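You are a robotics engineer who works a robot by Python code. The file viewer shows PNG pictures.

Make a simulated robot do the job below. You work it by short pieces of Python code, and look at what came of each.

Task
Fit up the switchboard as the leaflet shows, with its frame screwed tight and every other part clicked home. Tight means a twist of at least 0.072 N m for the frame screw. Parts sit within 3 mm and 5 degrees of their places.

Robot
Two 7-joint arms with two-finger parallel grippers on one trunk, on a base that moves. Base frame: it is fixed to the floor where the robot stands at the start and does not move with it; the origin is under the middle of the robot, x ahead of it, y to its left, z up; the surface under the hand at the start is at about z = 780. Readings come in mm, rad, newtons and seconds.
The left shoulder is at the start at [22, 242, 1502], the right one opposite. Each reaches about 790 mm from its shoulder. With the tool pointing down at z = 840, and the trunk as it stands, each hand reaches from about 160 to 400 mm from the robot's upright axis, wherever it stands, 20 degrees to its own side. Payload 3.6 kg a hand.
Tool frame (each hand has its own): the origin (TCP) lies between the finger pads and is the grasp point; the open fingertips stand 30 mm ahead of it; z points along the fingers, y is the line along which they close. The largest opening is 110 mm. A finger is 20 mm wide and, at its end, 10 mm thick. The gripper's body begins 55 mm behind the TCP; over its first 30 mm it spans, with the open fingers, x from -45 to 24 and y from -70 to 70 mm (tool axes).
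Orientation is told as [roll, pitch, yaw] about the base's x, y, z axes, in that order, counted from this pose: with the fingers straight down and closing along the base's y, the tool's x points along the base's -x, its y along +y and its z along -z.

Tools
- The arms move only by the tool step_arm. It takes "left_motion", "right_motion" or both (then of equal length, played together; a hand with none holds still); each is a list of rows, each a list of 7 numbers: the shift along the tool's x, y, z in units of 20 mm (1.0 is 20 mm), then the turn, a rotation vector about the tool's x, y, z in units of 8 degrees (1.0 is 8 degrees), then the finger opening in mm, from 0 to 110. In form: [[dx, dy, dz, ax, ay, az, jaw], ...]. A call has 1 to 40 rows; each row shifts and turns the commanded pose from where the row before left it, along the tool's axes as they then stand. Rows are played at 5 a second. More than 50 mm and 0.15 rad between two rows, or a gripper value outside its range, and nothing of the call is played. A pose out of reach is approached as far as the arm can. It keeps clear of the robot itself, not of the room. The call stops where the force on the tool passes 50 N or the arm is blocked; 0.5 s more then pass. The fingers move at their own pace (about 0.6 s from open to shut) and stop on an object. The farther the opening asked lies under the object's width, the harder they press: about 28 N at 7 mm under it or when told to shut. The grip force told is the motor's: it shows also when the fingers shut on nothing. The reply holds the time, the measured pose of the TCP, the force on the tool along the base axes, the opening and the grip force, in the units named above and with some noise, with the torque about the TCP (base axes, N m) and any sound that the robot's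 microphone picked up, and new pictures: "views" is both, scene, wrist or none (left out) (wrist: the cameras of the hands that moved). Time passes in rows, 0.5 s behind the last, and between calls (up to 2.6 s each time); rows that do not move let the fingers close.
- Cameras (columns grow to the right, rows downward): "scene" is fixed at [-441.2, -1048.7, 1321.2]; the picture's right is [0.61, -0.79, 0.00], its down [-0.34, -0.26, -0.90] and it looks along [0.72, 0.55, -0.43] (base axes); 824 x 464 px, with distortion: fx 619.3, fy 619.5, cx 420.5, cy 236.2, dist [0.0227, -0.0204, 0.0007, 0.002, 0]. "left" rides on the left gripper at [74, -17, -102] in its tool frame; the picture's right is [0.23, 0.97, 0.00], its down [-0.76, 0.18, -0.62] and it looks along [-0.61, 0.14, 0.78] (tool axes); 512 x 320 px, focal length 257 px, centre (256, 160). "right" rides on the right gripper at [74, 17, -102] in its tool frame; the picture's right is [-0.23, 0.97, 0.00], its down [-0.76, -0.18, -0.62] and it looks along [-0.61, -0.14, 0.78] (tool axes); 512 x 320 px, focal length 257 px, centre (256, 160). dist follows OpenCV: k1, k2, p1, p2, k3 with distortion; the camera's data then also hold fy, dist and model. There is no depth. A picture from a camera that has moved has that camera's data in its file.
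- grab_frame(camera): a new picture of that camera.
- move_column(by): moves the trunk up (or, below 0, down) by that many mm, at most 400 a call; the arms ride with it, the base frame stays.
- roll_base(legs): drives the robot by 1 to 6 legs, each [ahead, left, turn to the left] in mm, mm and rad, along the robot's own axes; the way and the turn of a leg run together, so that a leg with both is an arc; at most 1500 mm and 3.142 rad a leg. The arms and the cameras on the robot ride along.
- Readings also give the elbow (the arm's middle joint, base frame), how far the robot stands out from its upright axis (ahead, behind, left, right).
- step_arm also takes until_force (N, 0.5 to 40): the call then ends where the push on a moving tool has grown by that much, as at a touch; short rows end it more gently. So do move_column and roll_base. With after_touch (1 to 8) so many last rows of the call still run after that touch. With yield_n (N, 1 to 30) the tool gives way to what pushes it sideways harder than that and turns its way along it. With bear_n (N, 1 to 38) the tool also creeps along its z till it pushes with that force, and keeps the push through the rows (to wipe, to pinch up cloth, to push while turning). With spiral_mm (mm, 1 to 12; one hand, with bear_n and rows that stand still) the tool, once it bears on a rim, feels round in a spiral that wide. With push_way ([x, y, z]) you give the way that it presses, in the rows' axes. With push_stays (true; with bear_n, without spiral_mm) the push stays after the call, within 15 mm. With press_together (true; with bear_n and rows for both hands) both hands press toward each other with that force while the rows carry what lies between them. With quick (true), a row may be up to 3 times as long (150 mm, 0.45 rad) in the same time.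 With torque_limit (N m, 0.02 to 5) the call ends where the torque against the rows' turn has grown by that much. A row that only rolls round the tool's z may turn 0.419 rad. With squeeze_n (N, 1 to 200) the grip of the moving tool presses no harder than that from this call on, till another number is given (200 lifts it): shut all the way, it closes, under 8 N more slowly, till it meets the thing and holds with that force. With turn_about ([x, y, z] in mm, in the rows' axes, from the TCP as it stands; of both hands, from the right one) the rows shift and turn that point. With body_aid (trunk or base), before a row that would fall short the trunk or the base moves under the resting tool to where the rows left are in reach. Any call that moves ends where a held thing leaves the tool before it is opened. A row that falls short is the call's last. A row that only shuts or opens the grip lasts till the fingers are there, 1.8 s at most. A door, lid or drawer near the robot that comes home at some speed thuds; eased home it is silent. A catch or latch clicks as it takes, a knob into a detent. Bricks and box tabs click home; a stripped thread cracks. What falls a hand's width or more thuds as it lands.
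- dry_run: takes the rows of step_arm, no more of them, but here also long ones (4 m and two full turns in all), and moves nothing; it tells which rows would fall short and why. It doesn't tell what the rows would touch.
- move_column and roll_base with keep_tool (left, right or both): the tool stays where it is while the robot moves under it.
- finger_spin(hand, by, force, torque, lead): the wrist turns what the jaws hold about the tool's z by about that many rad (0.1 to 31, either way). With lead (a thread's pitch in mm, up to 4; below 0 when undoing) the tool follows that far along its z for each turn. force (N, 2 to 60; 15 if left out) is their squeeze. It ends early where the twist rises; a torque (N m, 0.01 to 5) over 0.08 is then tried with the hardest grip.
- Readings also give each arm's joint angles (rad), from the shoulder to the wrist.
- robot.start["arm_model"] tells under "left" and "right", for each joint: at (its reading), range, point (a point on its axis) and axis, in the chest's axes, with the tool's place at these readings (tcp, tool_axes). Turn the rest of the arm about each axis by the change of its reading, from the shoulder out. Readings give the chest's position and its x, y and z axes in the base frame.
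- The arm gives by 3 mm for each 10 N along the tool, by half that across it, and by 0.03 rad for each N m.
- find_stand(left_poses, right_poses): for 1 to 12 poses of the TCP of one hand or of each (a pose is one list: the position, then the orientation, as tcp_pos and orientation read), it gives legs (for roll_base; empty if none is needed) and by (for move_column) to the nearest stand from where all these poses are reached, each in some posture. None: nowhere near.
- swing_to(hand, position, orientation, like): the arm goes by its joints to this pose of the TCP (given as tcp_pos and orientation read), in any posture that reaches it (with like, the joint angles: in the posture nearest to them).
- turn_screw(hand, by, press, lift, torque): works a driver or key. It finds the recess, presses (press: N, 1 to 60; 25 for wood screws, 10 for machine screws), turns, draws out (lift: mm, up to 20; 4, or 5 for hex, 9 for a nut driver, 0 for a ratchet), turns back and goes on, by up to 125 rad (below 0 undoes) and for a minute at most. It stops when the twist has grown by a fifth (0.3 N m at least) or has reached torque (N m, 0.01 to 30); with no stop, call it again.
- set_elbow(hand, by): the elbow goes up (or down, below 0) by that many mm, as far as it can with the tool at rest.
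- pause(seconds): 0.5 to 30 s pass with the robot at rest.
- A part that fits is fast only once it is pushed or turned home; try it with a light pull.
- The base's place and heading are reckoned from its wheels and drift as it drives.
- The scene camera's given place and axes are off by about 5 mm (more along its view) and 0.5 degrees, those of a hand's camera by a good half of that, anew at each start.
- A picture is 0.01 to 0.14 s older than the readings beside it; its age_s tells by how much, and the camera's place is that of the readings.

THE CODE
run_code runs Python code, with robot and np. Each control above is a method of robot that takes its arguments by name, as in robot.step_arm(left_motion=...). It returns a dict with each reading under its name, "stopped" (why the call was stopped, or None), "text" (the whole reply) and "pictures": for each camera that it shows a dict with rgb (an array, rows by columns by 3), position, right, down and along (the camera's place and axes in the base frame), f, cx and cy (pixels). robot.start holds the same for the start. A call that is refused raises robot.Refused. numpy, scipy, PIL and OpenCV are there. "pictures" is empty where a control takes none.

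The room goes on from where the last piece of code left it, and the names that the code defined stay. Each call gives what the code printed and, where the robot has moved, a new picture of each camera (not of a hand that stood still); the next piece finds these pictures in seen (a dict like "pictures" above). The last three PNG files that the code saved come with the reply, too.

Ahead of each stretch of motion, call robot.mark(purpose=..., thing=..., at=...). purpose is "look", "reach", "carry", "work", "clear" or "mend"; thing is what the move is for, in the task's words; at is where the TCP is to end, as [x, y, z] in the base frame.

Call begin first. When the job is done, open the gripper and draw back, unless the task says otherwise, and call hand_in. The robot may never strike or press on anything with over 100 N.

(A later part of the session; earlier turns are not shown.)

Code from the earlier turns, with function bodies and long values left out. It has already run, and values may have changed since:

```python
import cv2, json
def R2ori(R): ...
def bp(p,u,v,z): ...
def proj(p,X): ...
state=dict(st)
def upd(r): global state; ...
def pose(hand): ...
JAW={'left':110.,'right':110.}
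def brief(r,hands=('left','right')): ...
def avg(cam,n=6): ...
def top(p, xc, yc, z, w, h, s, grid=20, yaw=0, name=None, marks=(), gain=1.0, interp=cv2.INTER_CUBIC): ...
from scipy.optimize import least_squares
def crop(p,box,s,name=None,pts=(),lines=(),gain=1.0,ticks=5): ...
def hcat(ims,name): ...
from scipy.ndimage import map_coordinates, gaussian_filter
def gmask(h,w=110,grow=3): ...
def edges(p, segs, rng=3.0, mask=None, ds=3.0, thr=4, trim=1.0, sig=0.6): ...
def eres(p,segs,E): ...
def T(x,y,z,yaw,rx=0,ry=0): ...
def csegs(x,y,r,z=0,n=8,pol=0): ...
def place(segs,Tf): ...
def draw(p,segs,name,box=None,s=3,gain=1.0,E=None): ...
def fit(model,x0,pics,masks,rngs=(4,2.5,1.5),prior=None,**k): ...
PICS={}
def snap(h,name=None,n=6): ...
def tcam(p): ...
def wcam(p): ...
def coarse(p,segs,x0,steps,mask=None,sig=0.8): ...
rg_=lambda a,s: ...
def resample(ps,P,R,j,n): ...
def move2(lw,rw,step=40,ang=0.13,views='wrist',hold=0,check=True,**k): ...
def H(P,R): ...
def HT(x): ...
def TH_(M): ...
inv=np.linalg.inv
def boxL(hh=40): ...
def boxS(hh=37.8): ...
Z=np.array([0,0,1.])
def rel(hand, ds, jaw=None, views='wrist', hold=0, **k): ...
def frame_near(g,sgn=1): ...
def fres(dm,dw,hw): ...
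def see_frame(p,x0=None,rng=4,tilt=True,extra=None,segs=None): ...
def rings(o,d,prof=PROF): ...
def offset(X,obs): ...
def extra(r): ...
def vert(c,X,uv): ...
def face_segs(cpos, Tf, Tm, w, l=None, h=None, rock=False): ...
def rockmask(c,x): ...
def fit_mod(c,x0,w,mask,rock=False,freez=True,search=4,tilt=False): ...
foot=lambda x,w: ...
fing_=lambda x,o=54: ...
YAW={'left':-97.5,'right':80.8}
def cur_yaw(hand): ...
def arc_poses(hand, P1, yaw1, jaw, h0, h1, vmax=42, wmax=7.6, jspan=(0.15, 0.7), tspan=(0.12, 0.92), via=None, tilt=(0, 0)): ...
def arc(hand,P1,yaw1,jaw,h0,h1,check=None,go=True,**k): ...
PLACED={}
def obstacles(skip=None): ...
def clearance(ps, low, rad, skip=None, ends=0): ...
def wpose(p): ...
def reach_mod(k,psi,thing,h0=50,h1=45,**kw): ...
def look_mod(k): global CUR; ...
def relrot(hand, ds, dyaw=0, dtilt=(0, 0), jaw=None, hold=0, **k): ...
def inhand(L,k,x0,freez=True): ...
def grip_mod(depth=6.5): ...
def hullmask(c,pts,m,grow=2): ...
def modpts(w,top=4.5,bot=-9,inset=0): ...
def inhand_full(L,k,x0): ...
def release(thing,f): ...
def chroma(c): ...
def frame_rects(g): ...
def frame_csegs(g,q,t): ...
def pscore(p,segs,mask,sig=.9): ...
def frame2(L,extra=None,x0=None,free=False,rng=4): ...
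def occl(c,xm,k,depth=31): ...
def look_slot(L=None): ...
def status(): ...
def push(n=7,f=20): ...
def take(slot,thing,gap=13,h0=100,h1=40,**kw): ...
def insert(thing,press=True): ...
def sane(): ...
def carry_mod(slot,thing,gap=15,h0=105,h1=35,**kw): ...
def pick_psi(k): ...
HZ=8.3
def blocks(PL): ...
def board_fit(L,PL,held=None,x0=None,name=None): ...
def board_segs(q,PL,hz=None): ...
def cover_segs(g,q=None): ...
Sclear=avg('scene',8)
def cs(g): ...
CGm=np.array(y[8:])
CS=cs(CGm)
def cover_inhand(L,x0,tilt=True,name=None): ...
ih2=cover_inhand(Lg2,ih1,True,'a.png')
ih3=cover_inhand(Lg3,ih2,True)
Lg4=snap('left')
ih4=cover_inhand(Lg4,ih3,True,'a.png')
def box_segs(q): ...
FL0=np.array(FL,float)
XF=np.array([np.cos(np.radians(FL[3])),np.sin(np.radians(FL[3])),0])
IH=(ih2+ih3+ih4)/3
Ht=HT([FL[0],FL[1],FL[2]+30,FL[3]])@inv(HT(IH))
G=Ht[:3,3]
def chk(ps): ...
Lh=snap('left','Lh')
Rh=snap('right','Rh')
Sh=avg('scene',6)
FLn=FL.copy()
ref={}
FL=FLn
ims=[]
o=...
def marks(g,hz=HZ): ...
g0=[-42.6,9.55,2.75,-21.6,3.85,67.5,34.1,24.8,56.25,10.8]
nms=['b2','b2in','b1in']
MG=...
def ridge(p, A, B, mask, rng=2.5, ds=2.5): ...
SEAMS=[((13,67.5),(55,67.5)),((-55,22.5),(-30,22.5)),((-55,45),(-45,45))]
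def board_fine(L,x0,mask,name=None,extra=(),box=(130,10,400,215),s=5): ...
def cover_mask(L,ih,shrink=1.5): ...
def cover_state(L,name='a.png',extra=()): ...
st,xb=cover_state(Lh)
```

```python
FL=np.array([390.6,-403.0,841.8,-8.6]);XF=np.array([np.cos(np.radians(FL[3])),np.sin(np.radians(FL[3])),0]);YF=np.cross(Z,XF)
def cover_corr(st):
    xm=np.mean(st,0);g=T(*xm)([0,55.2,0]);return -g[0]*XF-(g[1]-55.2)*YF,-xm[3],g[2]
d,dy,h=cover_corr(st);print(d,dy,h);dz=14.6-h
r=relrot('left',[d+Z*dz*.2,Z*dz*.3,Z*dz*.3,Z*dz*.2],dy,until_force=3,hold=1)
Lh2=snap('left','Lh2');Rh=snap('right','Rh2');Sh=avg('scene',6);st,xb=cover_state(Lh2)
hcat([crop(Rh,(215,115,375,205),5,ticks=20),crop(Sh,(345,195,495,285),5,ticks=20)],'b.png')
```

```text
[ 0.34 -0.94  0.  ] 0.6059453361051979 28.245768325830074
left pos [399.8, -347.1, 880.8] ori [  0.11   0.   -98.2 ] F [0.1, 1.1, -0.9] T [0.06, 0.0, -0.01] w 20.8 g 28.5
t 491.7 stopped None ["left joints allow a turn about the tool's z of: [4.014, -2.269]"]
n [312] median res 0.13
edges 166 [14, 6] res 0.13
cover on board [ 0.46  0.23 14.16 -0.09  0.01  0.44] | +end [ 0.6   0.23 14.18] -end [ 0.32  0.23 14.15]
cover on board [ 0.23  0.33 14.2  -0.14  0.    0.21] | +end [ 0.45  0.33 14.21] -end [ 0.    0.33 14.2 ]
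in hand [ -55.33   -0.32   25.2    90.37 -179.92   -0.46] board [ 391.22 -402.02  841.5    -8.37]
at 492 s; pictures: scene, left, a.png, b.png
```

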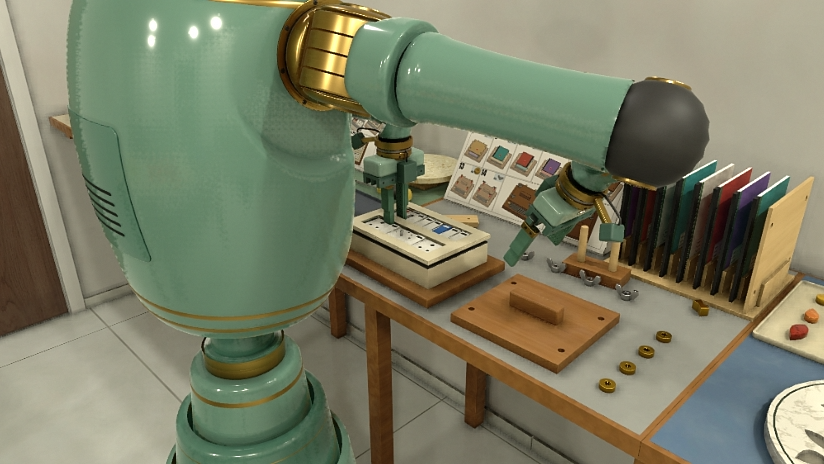

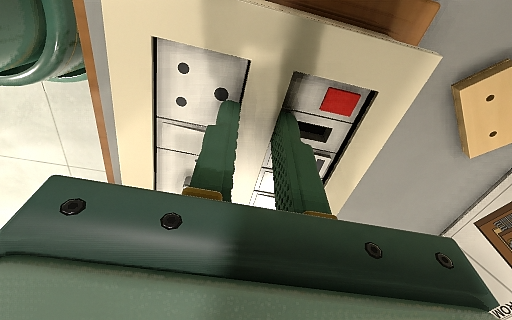

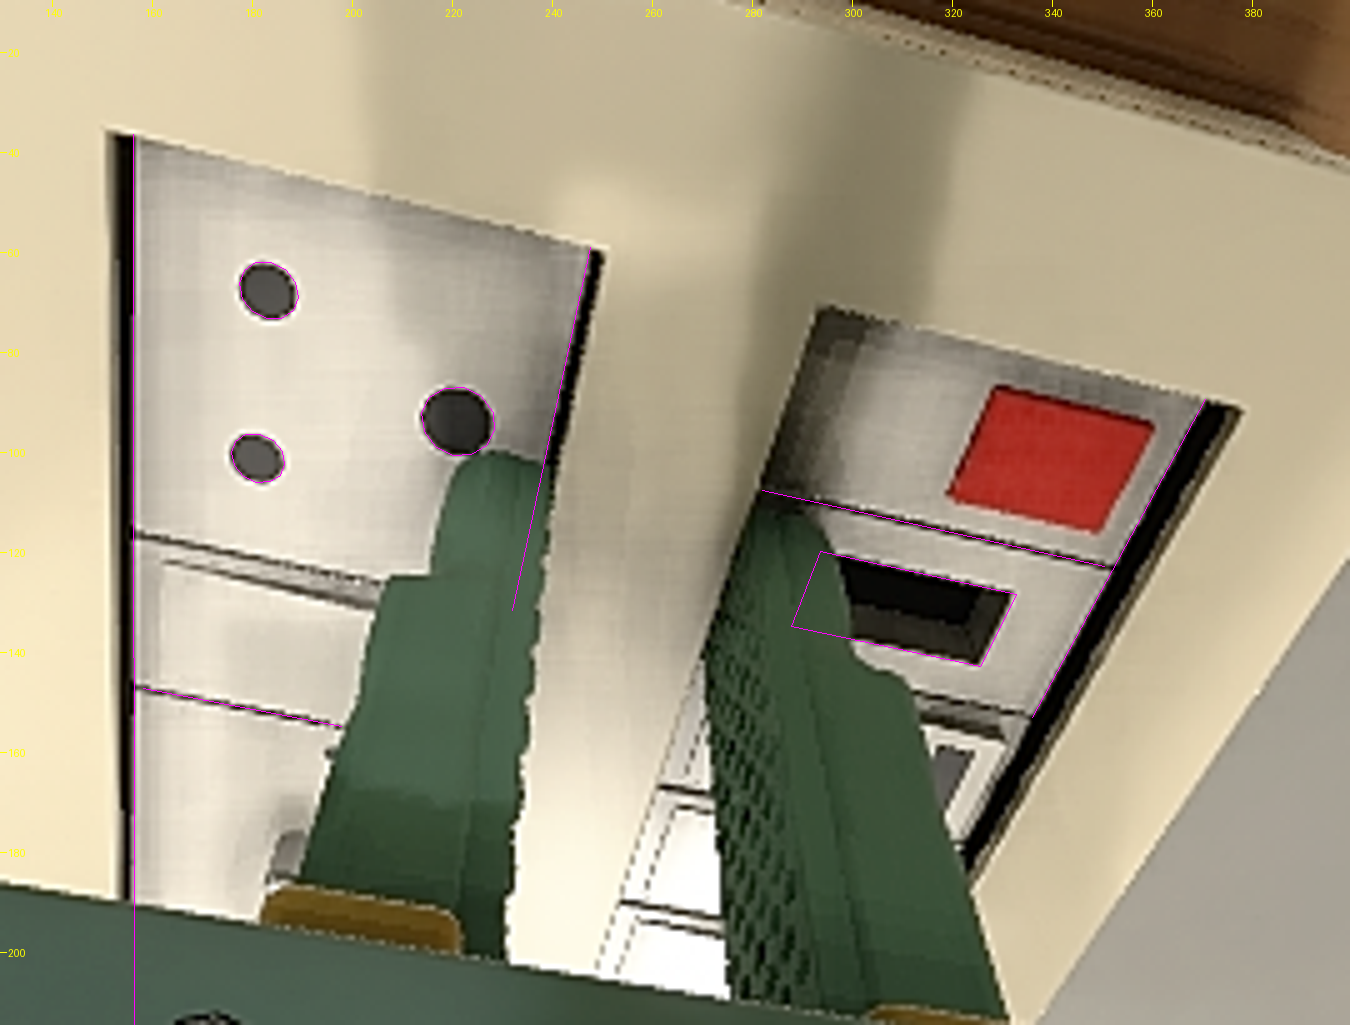

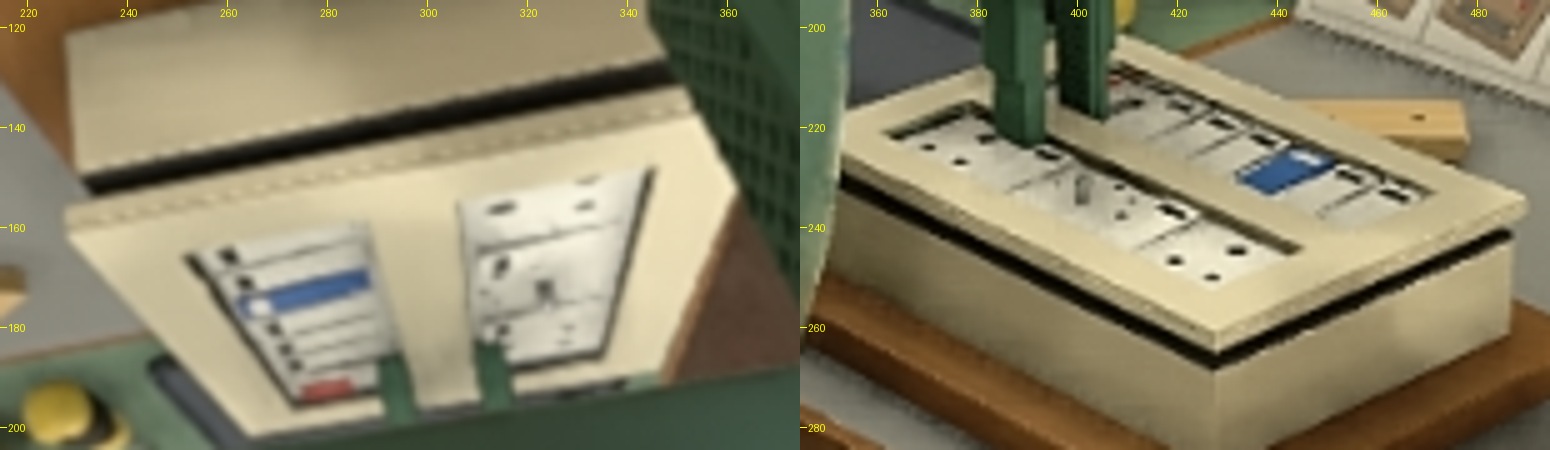

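```python
d,dy,h=cover_corr(st);print(d,dy,h)
r=relrot('left',[d-Z*.7],dy*.8,until_force=3,hold=1)
r=rel('left',[Z*0,Z*0],jaw=28,views='none');print(r['text'].split('\n')[-1])
Lh3=snap('left','Lh3');Rh=snap('right','Rh3');Sh=avg('scene',6)
crop(wcam(Lh3),(90,0,460,230),4,'a.png',ticks=20)
hcat([crop(Rh,(215,115,375,205),5,ticks=20),crop(Sh,(345,195,495,285),5,ticks=20)],'b.png')
```

```text
[-0.49 -0.21  0.  ] 0.11614618986584214 14.1885090468119
left pos [398.3, -348.3, 880.4] ori [  0.11   0.06 -98.2 ] F [-0.1, 0.6, -1.3] T [0.02, 0.05, -0.02] w 20.8 g 27.4
t 492.6 stopped None ["left joints allow a turn about the tool's z of: [4.014, -2.269]"]
left pos [401.2, -348.7, 881.6] ori [  0.11   0.11 -97.8 ] F [0.4, 0.3, 0.4] T [-0.01, -0.02, 0.01] w 27.8 g 0.1
t 493.4 stopped None ["left joints allow a turn about the tool's z of: [4.014, -2.269]"]
chest axes: [[0.9764, -0.1755, -0.1259], [0.1769, 0.9842, 0.0001], [0.1239, -0.0224, 0.992]]
at 493 s; pictures: scene, left, a.png, b.png
```

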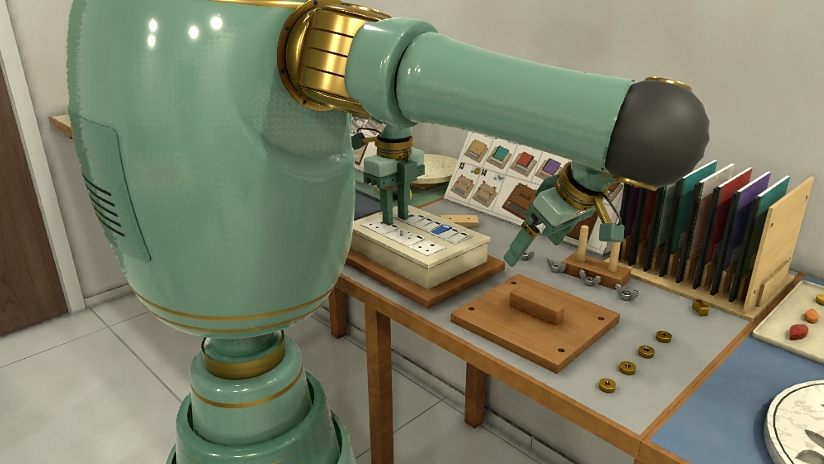

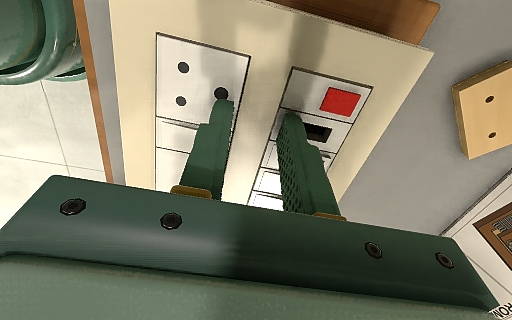

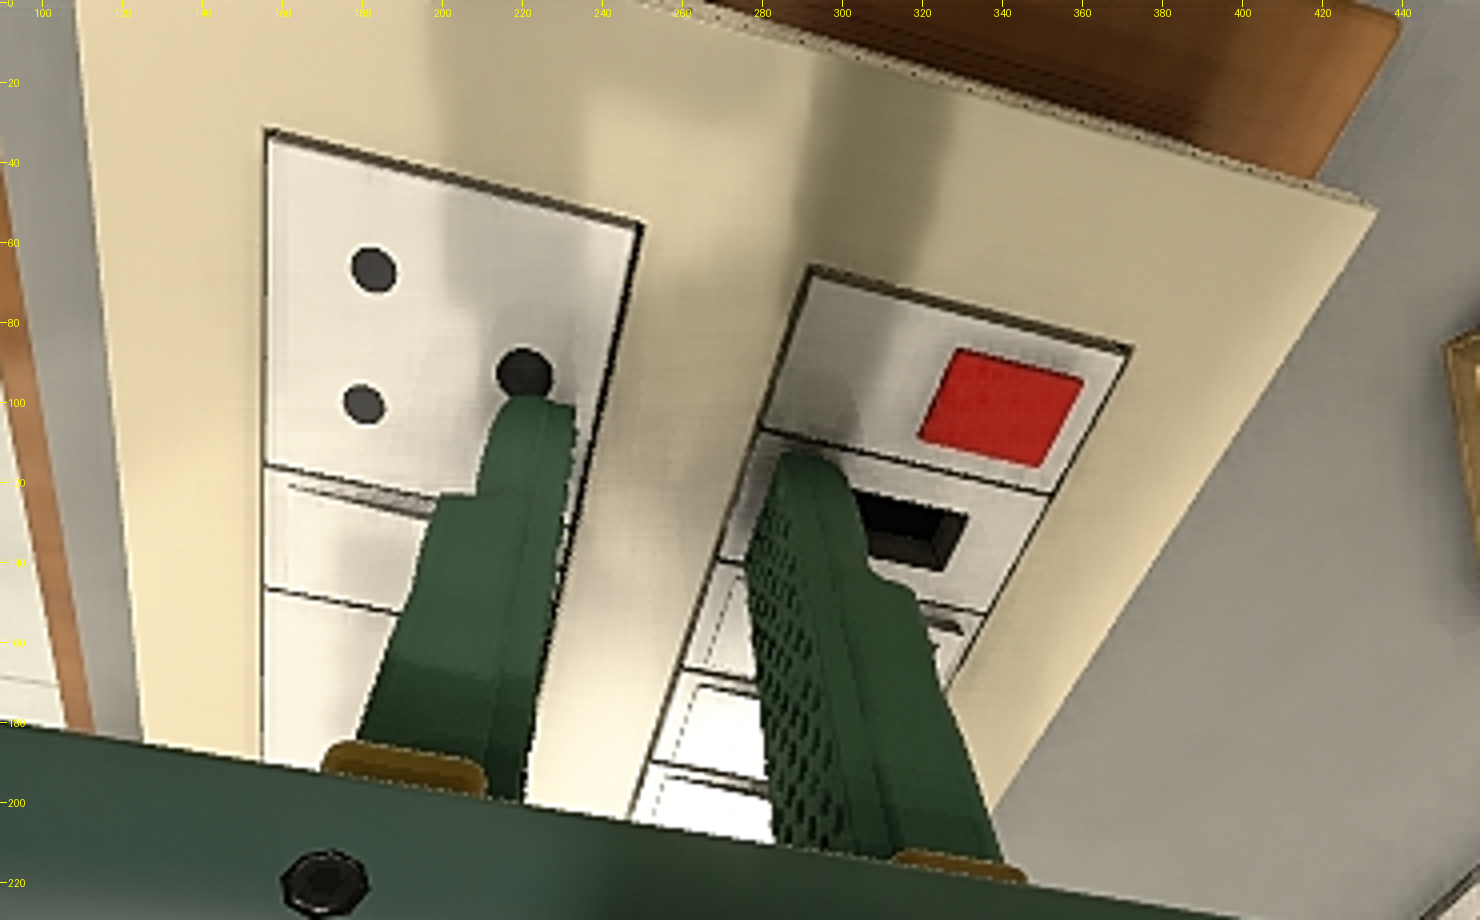

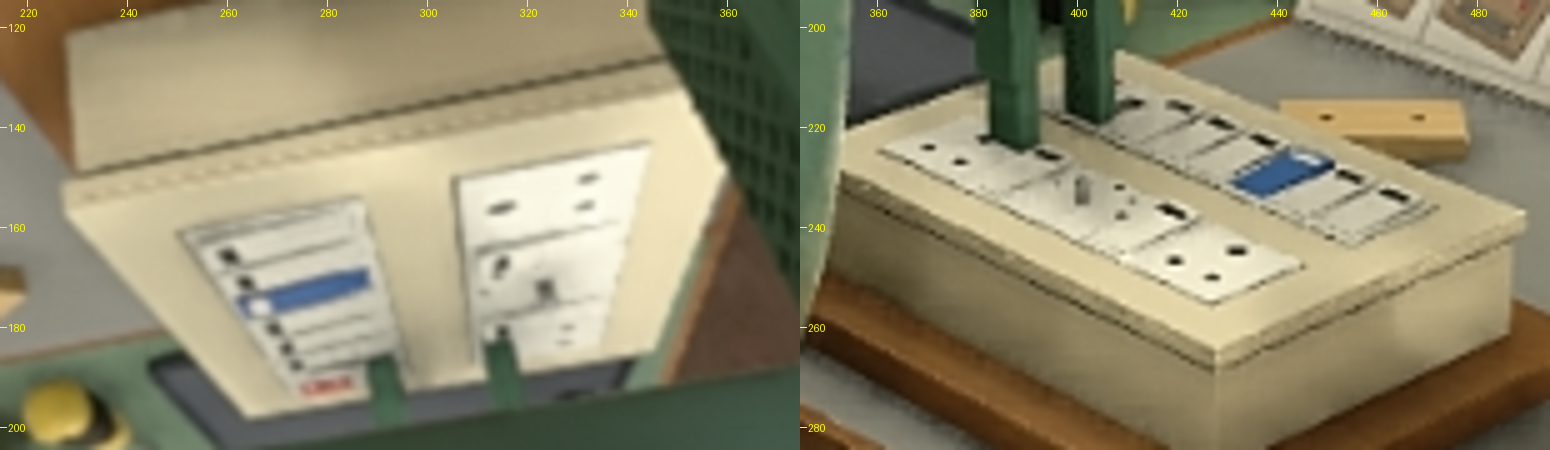

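```python
def seated(L,name='a.png'):
    c=wcam(L);m=gmask('left',max(L['w'],0)+1,3);P,R=wpose(L)
    xb=board_fine(L,FL,m,name)
    oc=CS[:4];x0=np.r_[xb[:2],xb[2]+8,xb[3]]
    xc=fit(lambda y,i:place(oc,T(*y)),x0,[c],[m],rngs=(2.5,1.5,1.2),ds=2,thr=2)
    print('board',xb,'cover on board',TH_(inv(HT(xb))@HT(xc))[:4],'hand on board',(inv(HT(xb))@np.r_[P,1])[:3],'yaw',np.degrees(R2ori(R))[2]+90-xb[3])
    return xb,(inv(HT(xb))@np.r_[P,1])[:3]
xb,hb=seated(Lh3)
d=-hb[0]*XF-hb[1]*YF;dz=(30+8.3+4)-hb[2]
robot.mark(purpose='work',thing='cover plate',at=[float(v) for v in pose('left')[0]+d+Z*(dz-6)])
R=pose('left')[1];st_=[Z*7,Z*3+d*.25,d*.4,d*.3-Z*3,d*.05+Z*(dz-7)]
rows=[[*map(float,R.T@s/20),0,0,0,j] for s,j in zip(st_,(28,0,0,0,0))]+[[0,0,0,0,0,0,0]]
r=upd(robot.step_arm(left_motion=rows,views='none'));JAW['left']=0;brief(r,('left',))
Lp=snap('left','Lp');crop(wcam(Lp),(130,0,400,215),5,'b.png',ticks=20)
```

```text
edges 159 [12, 4] res 0.16
n [146] median res 0.09
board [ 392.26 -403.44  842.16   -8.57] cover on board [0.27 0.13 7.48 0.12] hand on board [ 0.68 55.46 39.44] yaw 0.6575265592720463
left pos [390.6, -402.0, 882.8] ori [  0.     0.23 -97.8 ] F [-0.4, 0.0, -1.1] T [0.01, 0.02, 0.0] w 0.0 g 22.1
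t 494.8 stopped None ["left joints allow a turn about the tool's z of: [4.014, -2.269]"]
at 495 s; pictures: scene, left, a.png, b.png
```

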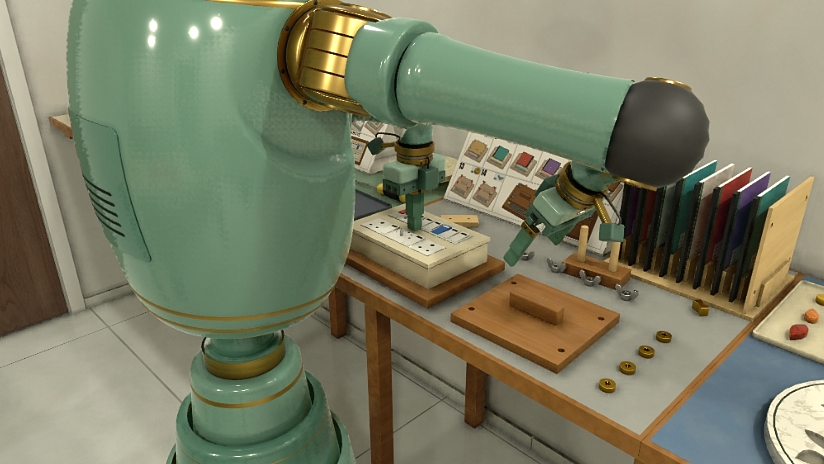

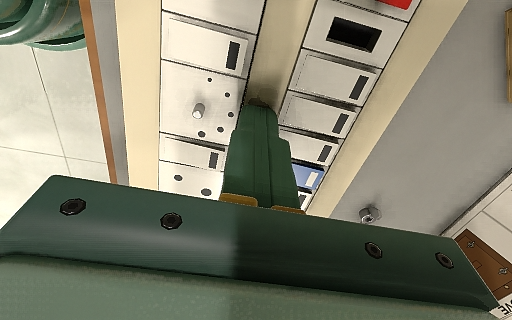

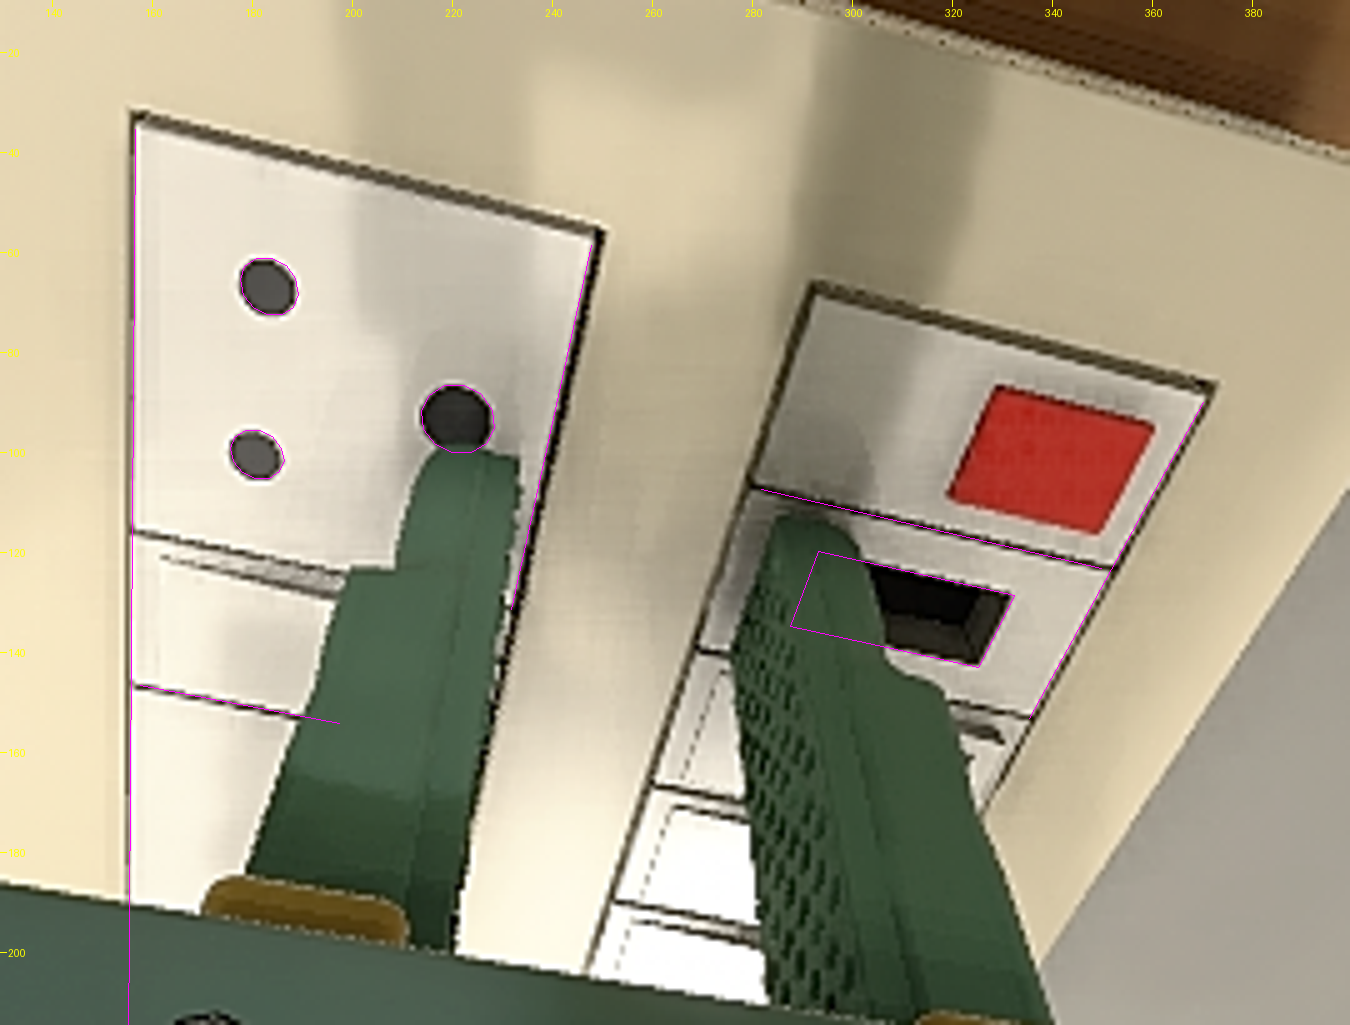

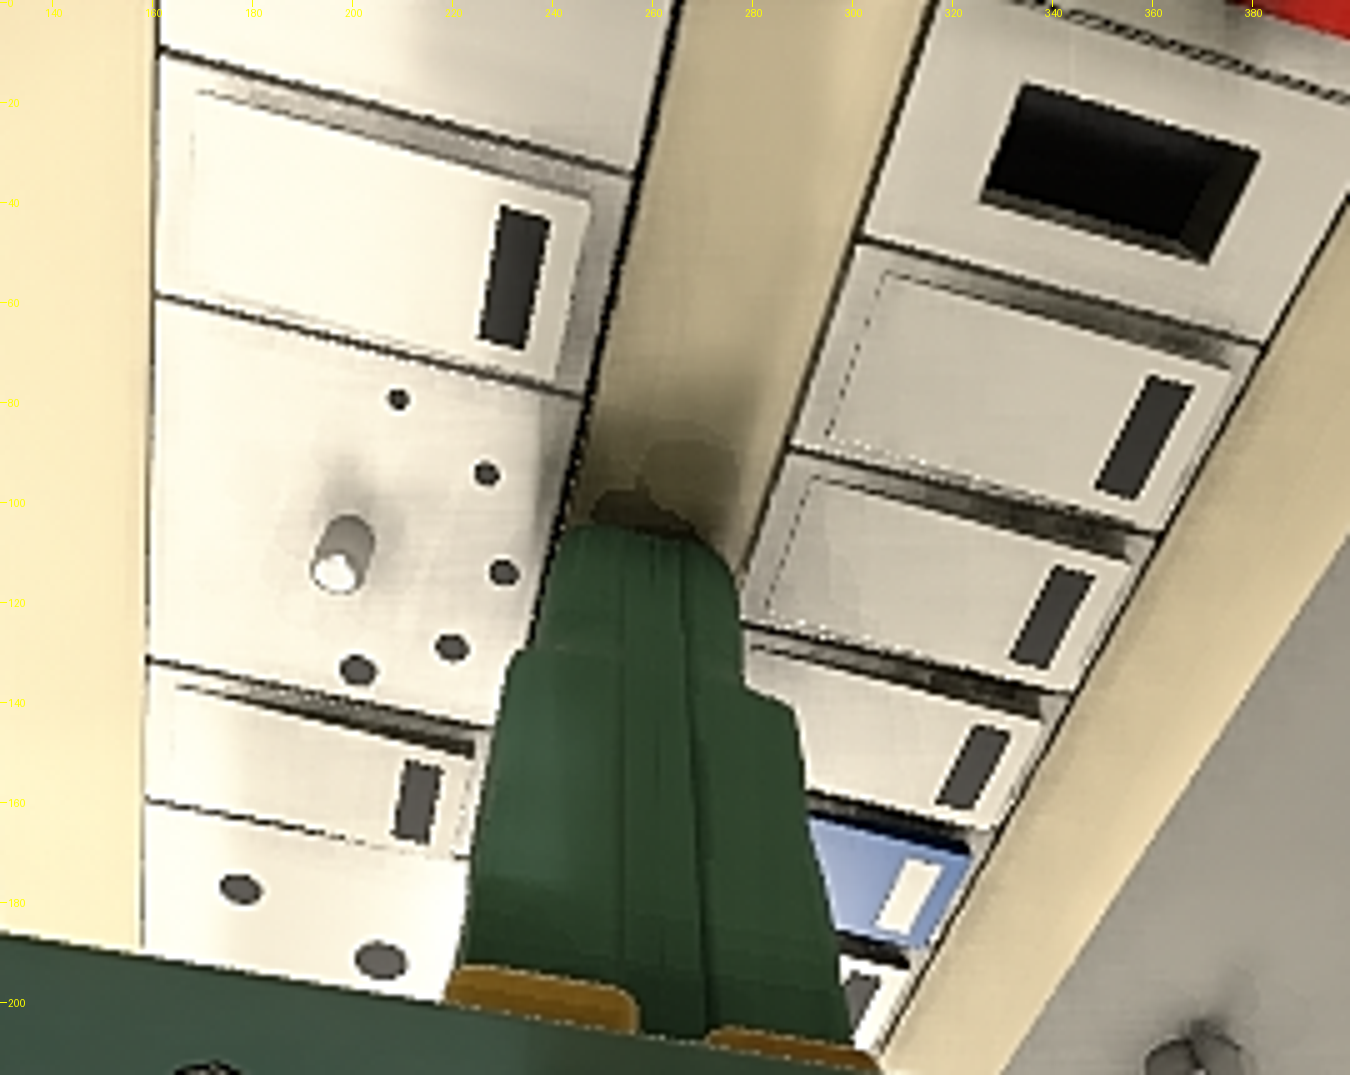

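```python
c=wcam(Lp);m=gmask('left',1,3);P,R=wpose(Lp)
sg=marks(MG)[-4:]+csegs(MG[0],-67.5+MG[1],MG[2],HZ,12)+csegs(MG[3],-67.5,MG[4],HZ,12)
x=coarse(c,sg,FL,[rg_(3,.5),rg_(3,.5),[0],[0]],m)
x=fit(lambda y,i:place(sg,T(y[0],y[1],y[2],y[3])),x,[c],[m],rngs=(2,1.5,1.2),ds=1.5,trim=.3,prior=lambda y:np.array([(y[2]-FL[2])*.5]))
hb=(inv(HT(x))@np.r_[P,1])[:3];print(x,hb);assert abs(hb[0])<2
draw(c,place(sg+board_segs([0,95,140],PLACED),T(*x)),'a.png',(130,0,400,215),5)
dn=hb[2]-37.5
r=rel('left',[-XF*hb[0]-Z*(dn-1)*.5,-Z*(dn-1)*.5]+[-Z*1.5]*7,until_force=22,views='none');print(r['text'].split('\n')[-2:])
```

```text
n [56] median res 0.07
[ 391.05 -402.22  841.49   -8.45] [-0.48  0.15 41.31]
left pos [390.1, -404.0, 879.1] ori [  0.11   0.11 -97.8 ] F [0.3, -0.1, 2.7] T [-0.01, -0.05, 0.03] w 0.0 g 21.8
t 497.4 stopped stopped in row 9 (left hand): the force on the tool changed by as much as was asked; the commanded pose now lies on the row's line, as far along as the tool got ["left joints allow a turn about the tool's z of: [3.84, -2.269]", 'heard: snap', "stopped in row 9 (left hand): the force on the tool changed by as much as was asked; the commanded pose now lies on the row's line, as far along as the tool got"]
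['heard: snap', "stopped in row 9 (left hand): the force on the tool changed by as much as was asked; the commanded pose now lies on the row's line, as far along as the tool got"]
at 497 s; pictures: scene, left, a.png
```

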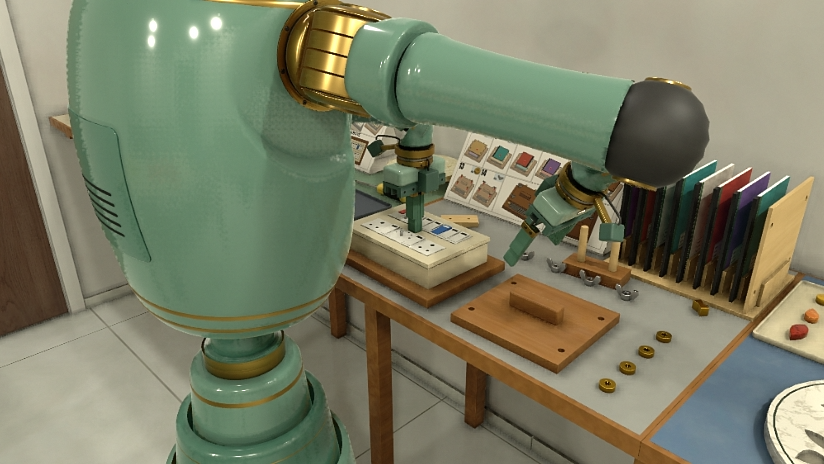

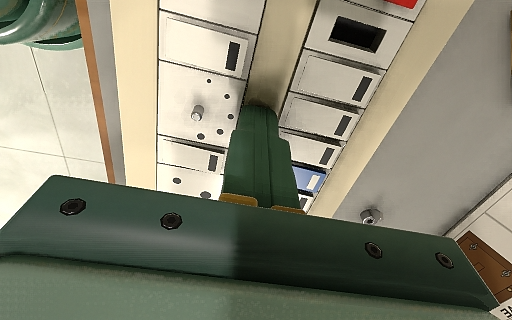

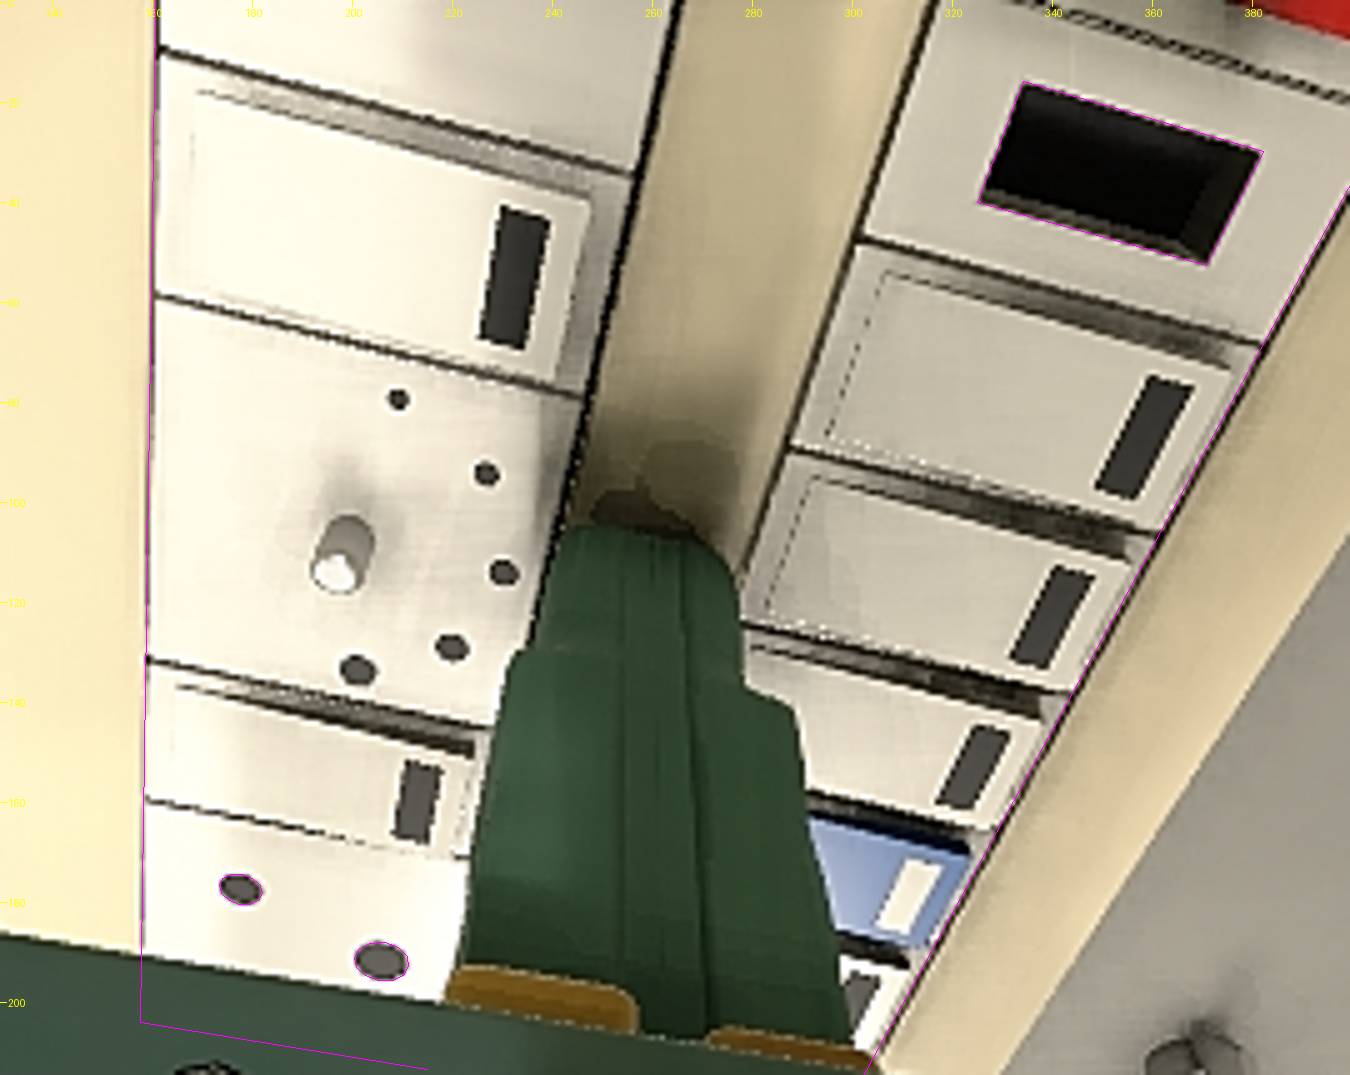

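```python
Lp2=snap('left','Lp2');Rh4=snap('right','Rh4');Sh4=avg('scene',6)
hcat([crop(PICS['Rh3'],(220,120,370,200),5,ticks=20),crop(Rh4,(220,120,370,200),5,ticks=20)],'a.png')
def cr(nm,P,rad,s,gain=1.6):
    c=wcam(PICS[nm]) if isinstance(nm,str) else nm;q=proj(c,np.array(P,float))[0].astype(int);return crop(c,(int(q[0])-rad,int(q[1])-rad,int(q[0])+rad,int(q[1])+rad),s,gain=gain,ticks=10)
hcat([cr(n,(381,70,795),30,7) for n in('hS5','gS5','hsockB','hsockA')],'b.png')
hcat([cr(n,(341,-134,797),36,7,2) for n in('hreg','hblue')]+[cr('Rtray',(338,-128,797),36,7,2)],'c.png')
```

```text
at 497 s; pictures: a.png, b.png, c.png
```

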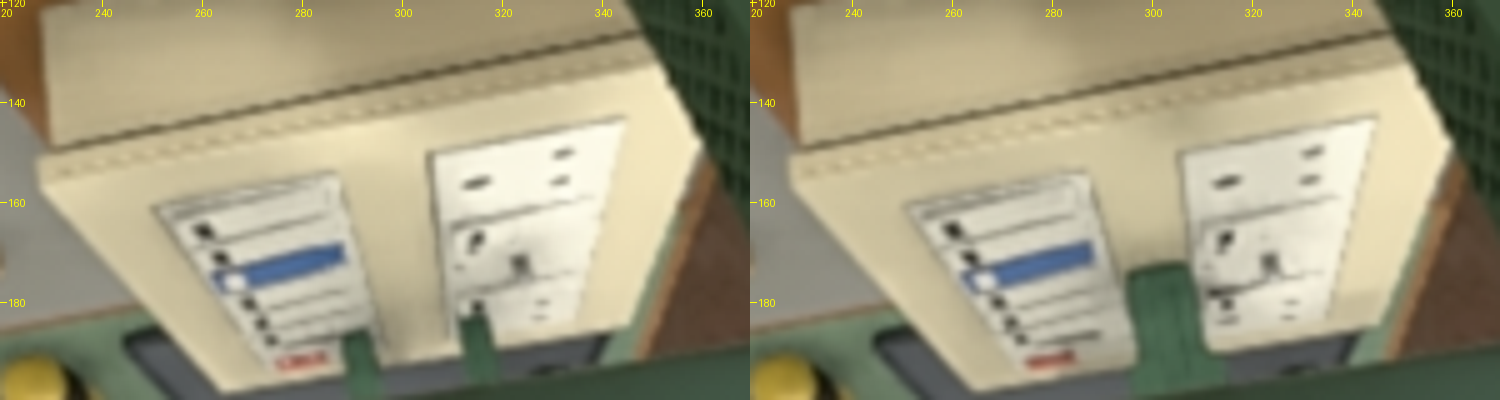

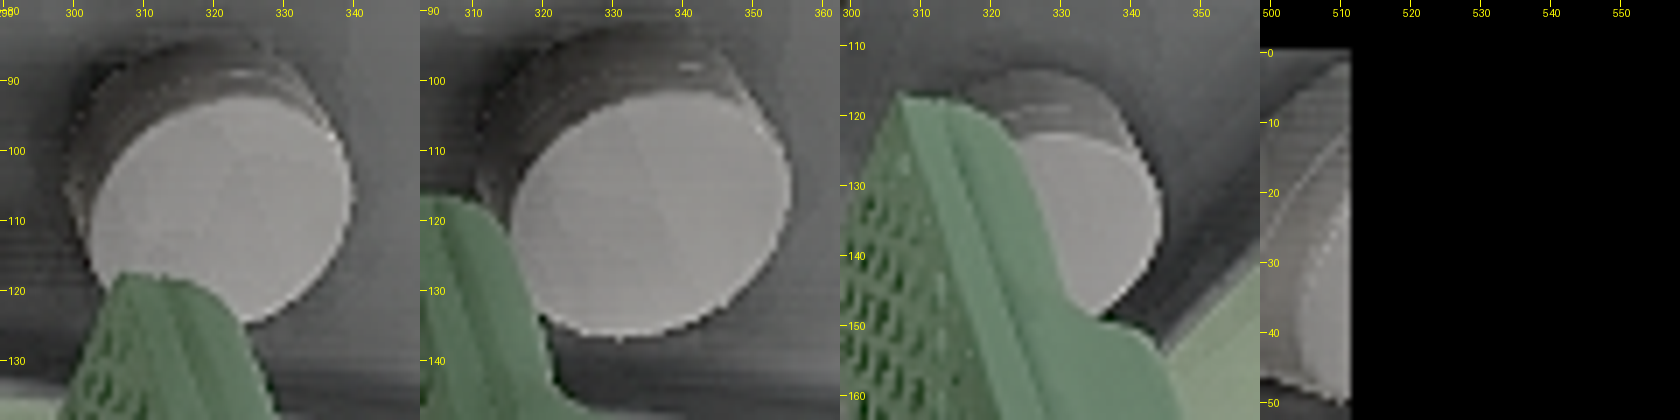

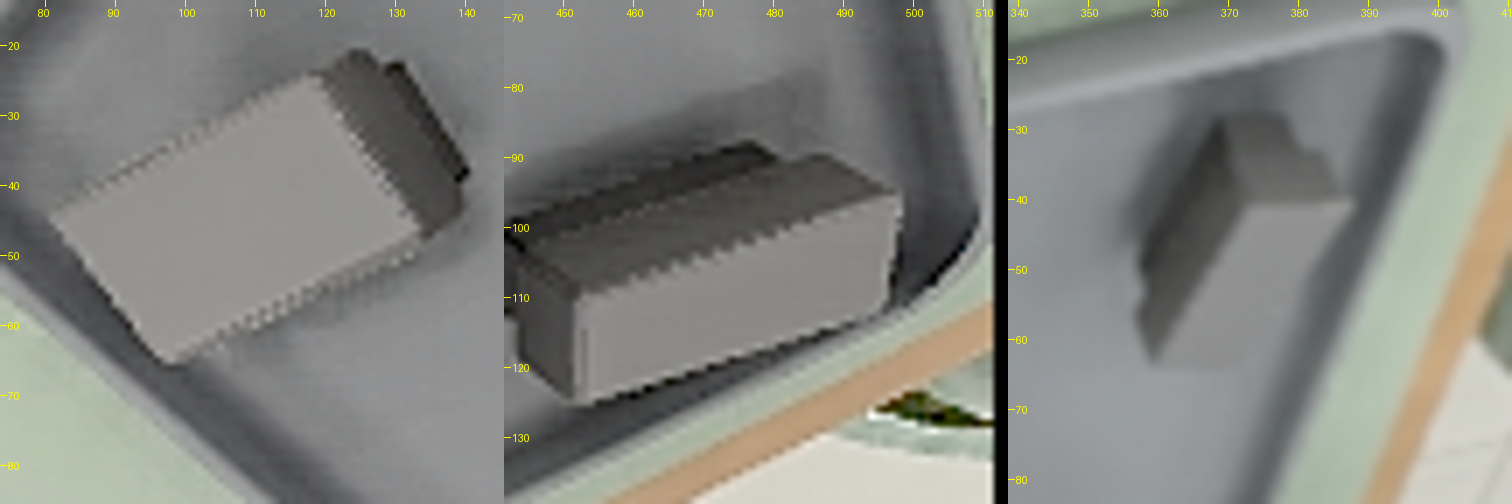

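```python
nms=['hS5','gS5','hsockB','hS4'];cs_=[wcam(PICS[n]) for n in nms];ms=[gmask('left',PICS[n]['w']+1,2) for n in nms]
for z in(796,800,804): print(z,[bp(cs_[0],321,108.5,z)[:2].round(1),bp(cs_[1],335.5,119,z)[:2].round(1),bp(cs_[2],329,136.5,z)[:2].round(1)])
p0=bp(cs_[0],321,108.5,800)
kn=fit(lambda y,i:place(csegs(0,0,y[3],0,24),T(y[0],y[1],y[2],0)),[p0[0],p0[1],800,12],cs_[:3],ms[:3],rngs=(4,3,2,1.5),ds=1.5,trim=.2);print(kn)
ims=[]
for c in cs_[:3]:
    q=proj(c,kn[:3])[0].astype(int);ims.append(draw(c,place(csegs(0,0,kn[3],0,24)+csegs(0,0,kn[3],-15,24),T(*kn[:3],0)),None,(int(q[0])-32,int(q[1])-32,int(q[0])+28,int(q[1])+28),8,gain=1.8))
hcat(ims,'a.png')
ca,cb=wcam(PICS['hreg']),wcam(PICS['hblue'])
pa=[(80.3,44.3),(118.5,23.8),(133.7,47.3),(97.3,65.6)];pb=[(452,109.5),(498.5,95.3),(496,111.5),(452,125.3)]
for z in(800,804,808,812):
    A=np.array([bp(ca,*p,z)[:2] for p in pa]);B=np.array([bp(cb,*p,z)[:2] for p in pb])
    print(z,A.mean(0).round(1),B.mean(0).round(1),np.linalg.norm(A-np.roll(A,1,0),axis=1).round(1),np.linalg.norm(B-np.roll(B,1,0),axis=1).round(1),np.degrees(np.arctan2(*(A[1]-A[0])[::-1])).round(1),np.degrees(np.arctan2(*(B[1]-B[0])[::-1])).round(1))
```

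```text
796 [array([382.5,  70.2]), array([381.7,  69.3]), array([381.,  71.])]
800 [array([384.7,  71.2]), array([384. ,  70.7]), array([383.,  69.])]
804 [array([386.8,  72.3]), array([386.4,  72. ]), array([385.1,  66.9])]
n [17, 19, 8] median res 0.22
[383.08  70.74 799.27  12.45]
800 [ 339.4 -131. ] [ 341.1 -129.7] [13.2 27.8 13.2 27.4] [13.7 27.5 12.9 27.2] 64.4 -117.3
804 [ 340.4 -128.8] [ 345.3 -128.8] [12.9 27.1 12.8 26.7] [13.3 26.8 12.5 26.5] 64.4 -117.3
808 [ 341.3 -126.5] [ 349.5 -127.9] [12.5 26.4 12.5 26. ] [13.  26.1 12.2 25.8] 64.4 -117.3
812 [ 342.3 -124.3] [ 353.7 -127. ] [12.2 25.7 12.2 25.3] [12.7 25.4 11.9 25.1] 64.4 -117.3
at 497 s; pictures: a.png
```

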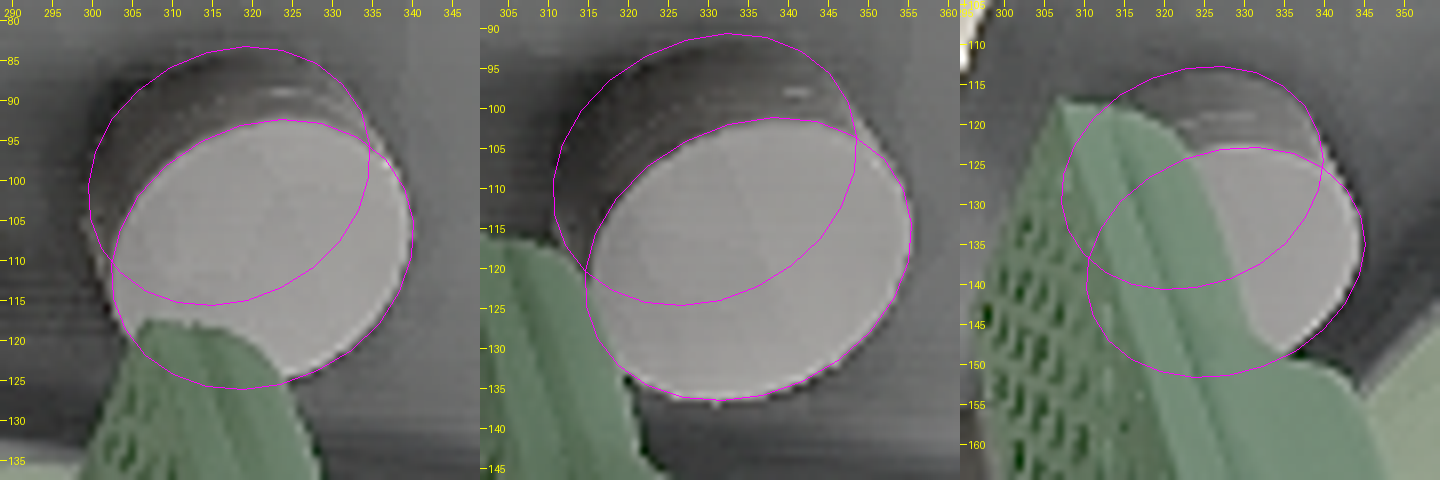

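```python
hcat([crop(wcam(PICS['gS5']),(330,100,420,175),8,gain=2,ticks=10),crop(Sclear,(215,185,325,250),7,gain=1.8,ticks=10)],'a.png')
c=wcam(Lg4);print('knob now',bp(c,193.7,136.5,799.3))
hcat([top(c,383,73,790,120,120,5,grid=20,gain=1.8),top(wcam(PICS['gS5']),383,71,790,120,120,5,grid=20,gain=1.8)],'b.png')
hcat([top(ca,340,-131,790,120,120,5,grid=20,gain=1.8),top(cb,340,-131,790,120,120,5,grid=20,gain=1.8)],'c.png')
```

```text
knob now [381.35  75.72 799.3 ]
at 497 s; pictures: a.png, b.png, c.png
```

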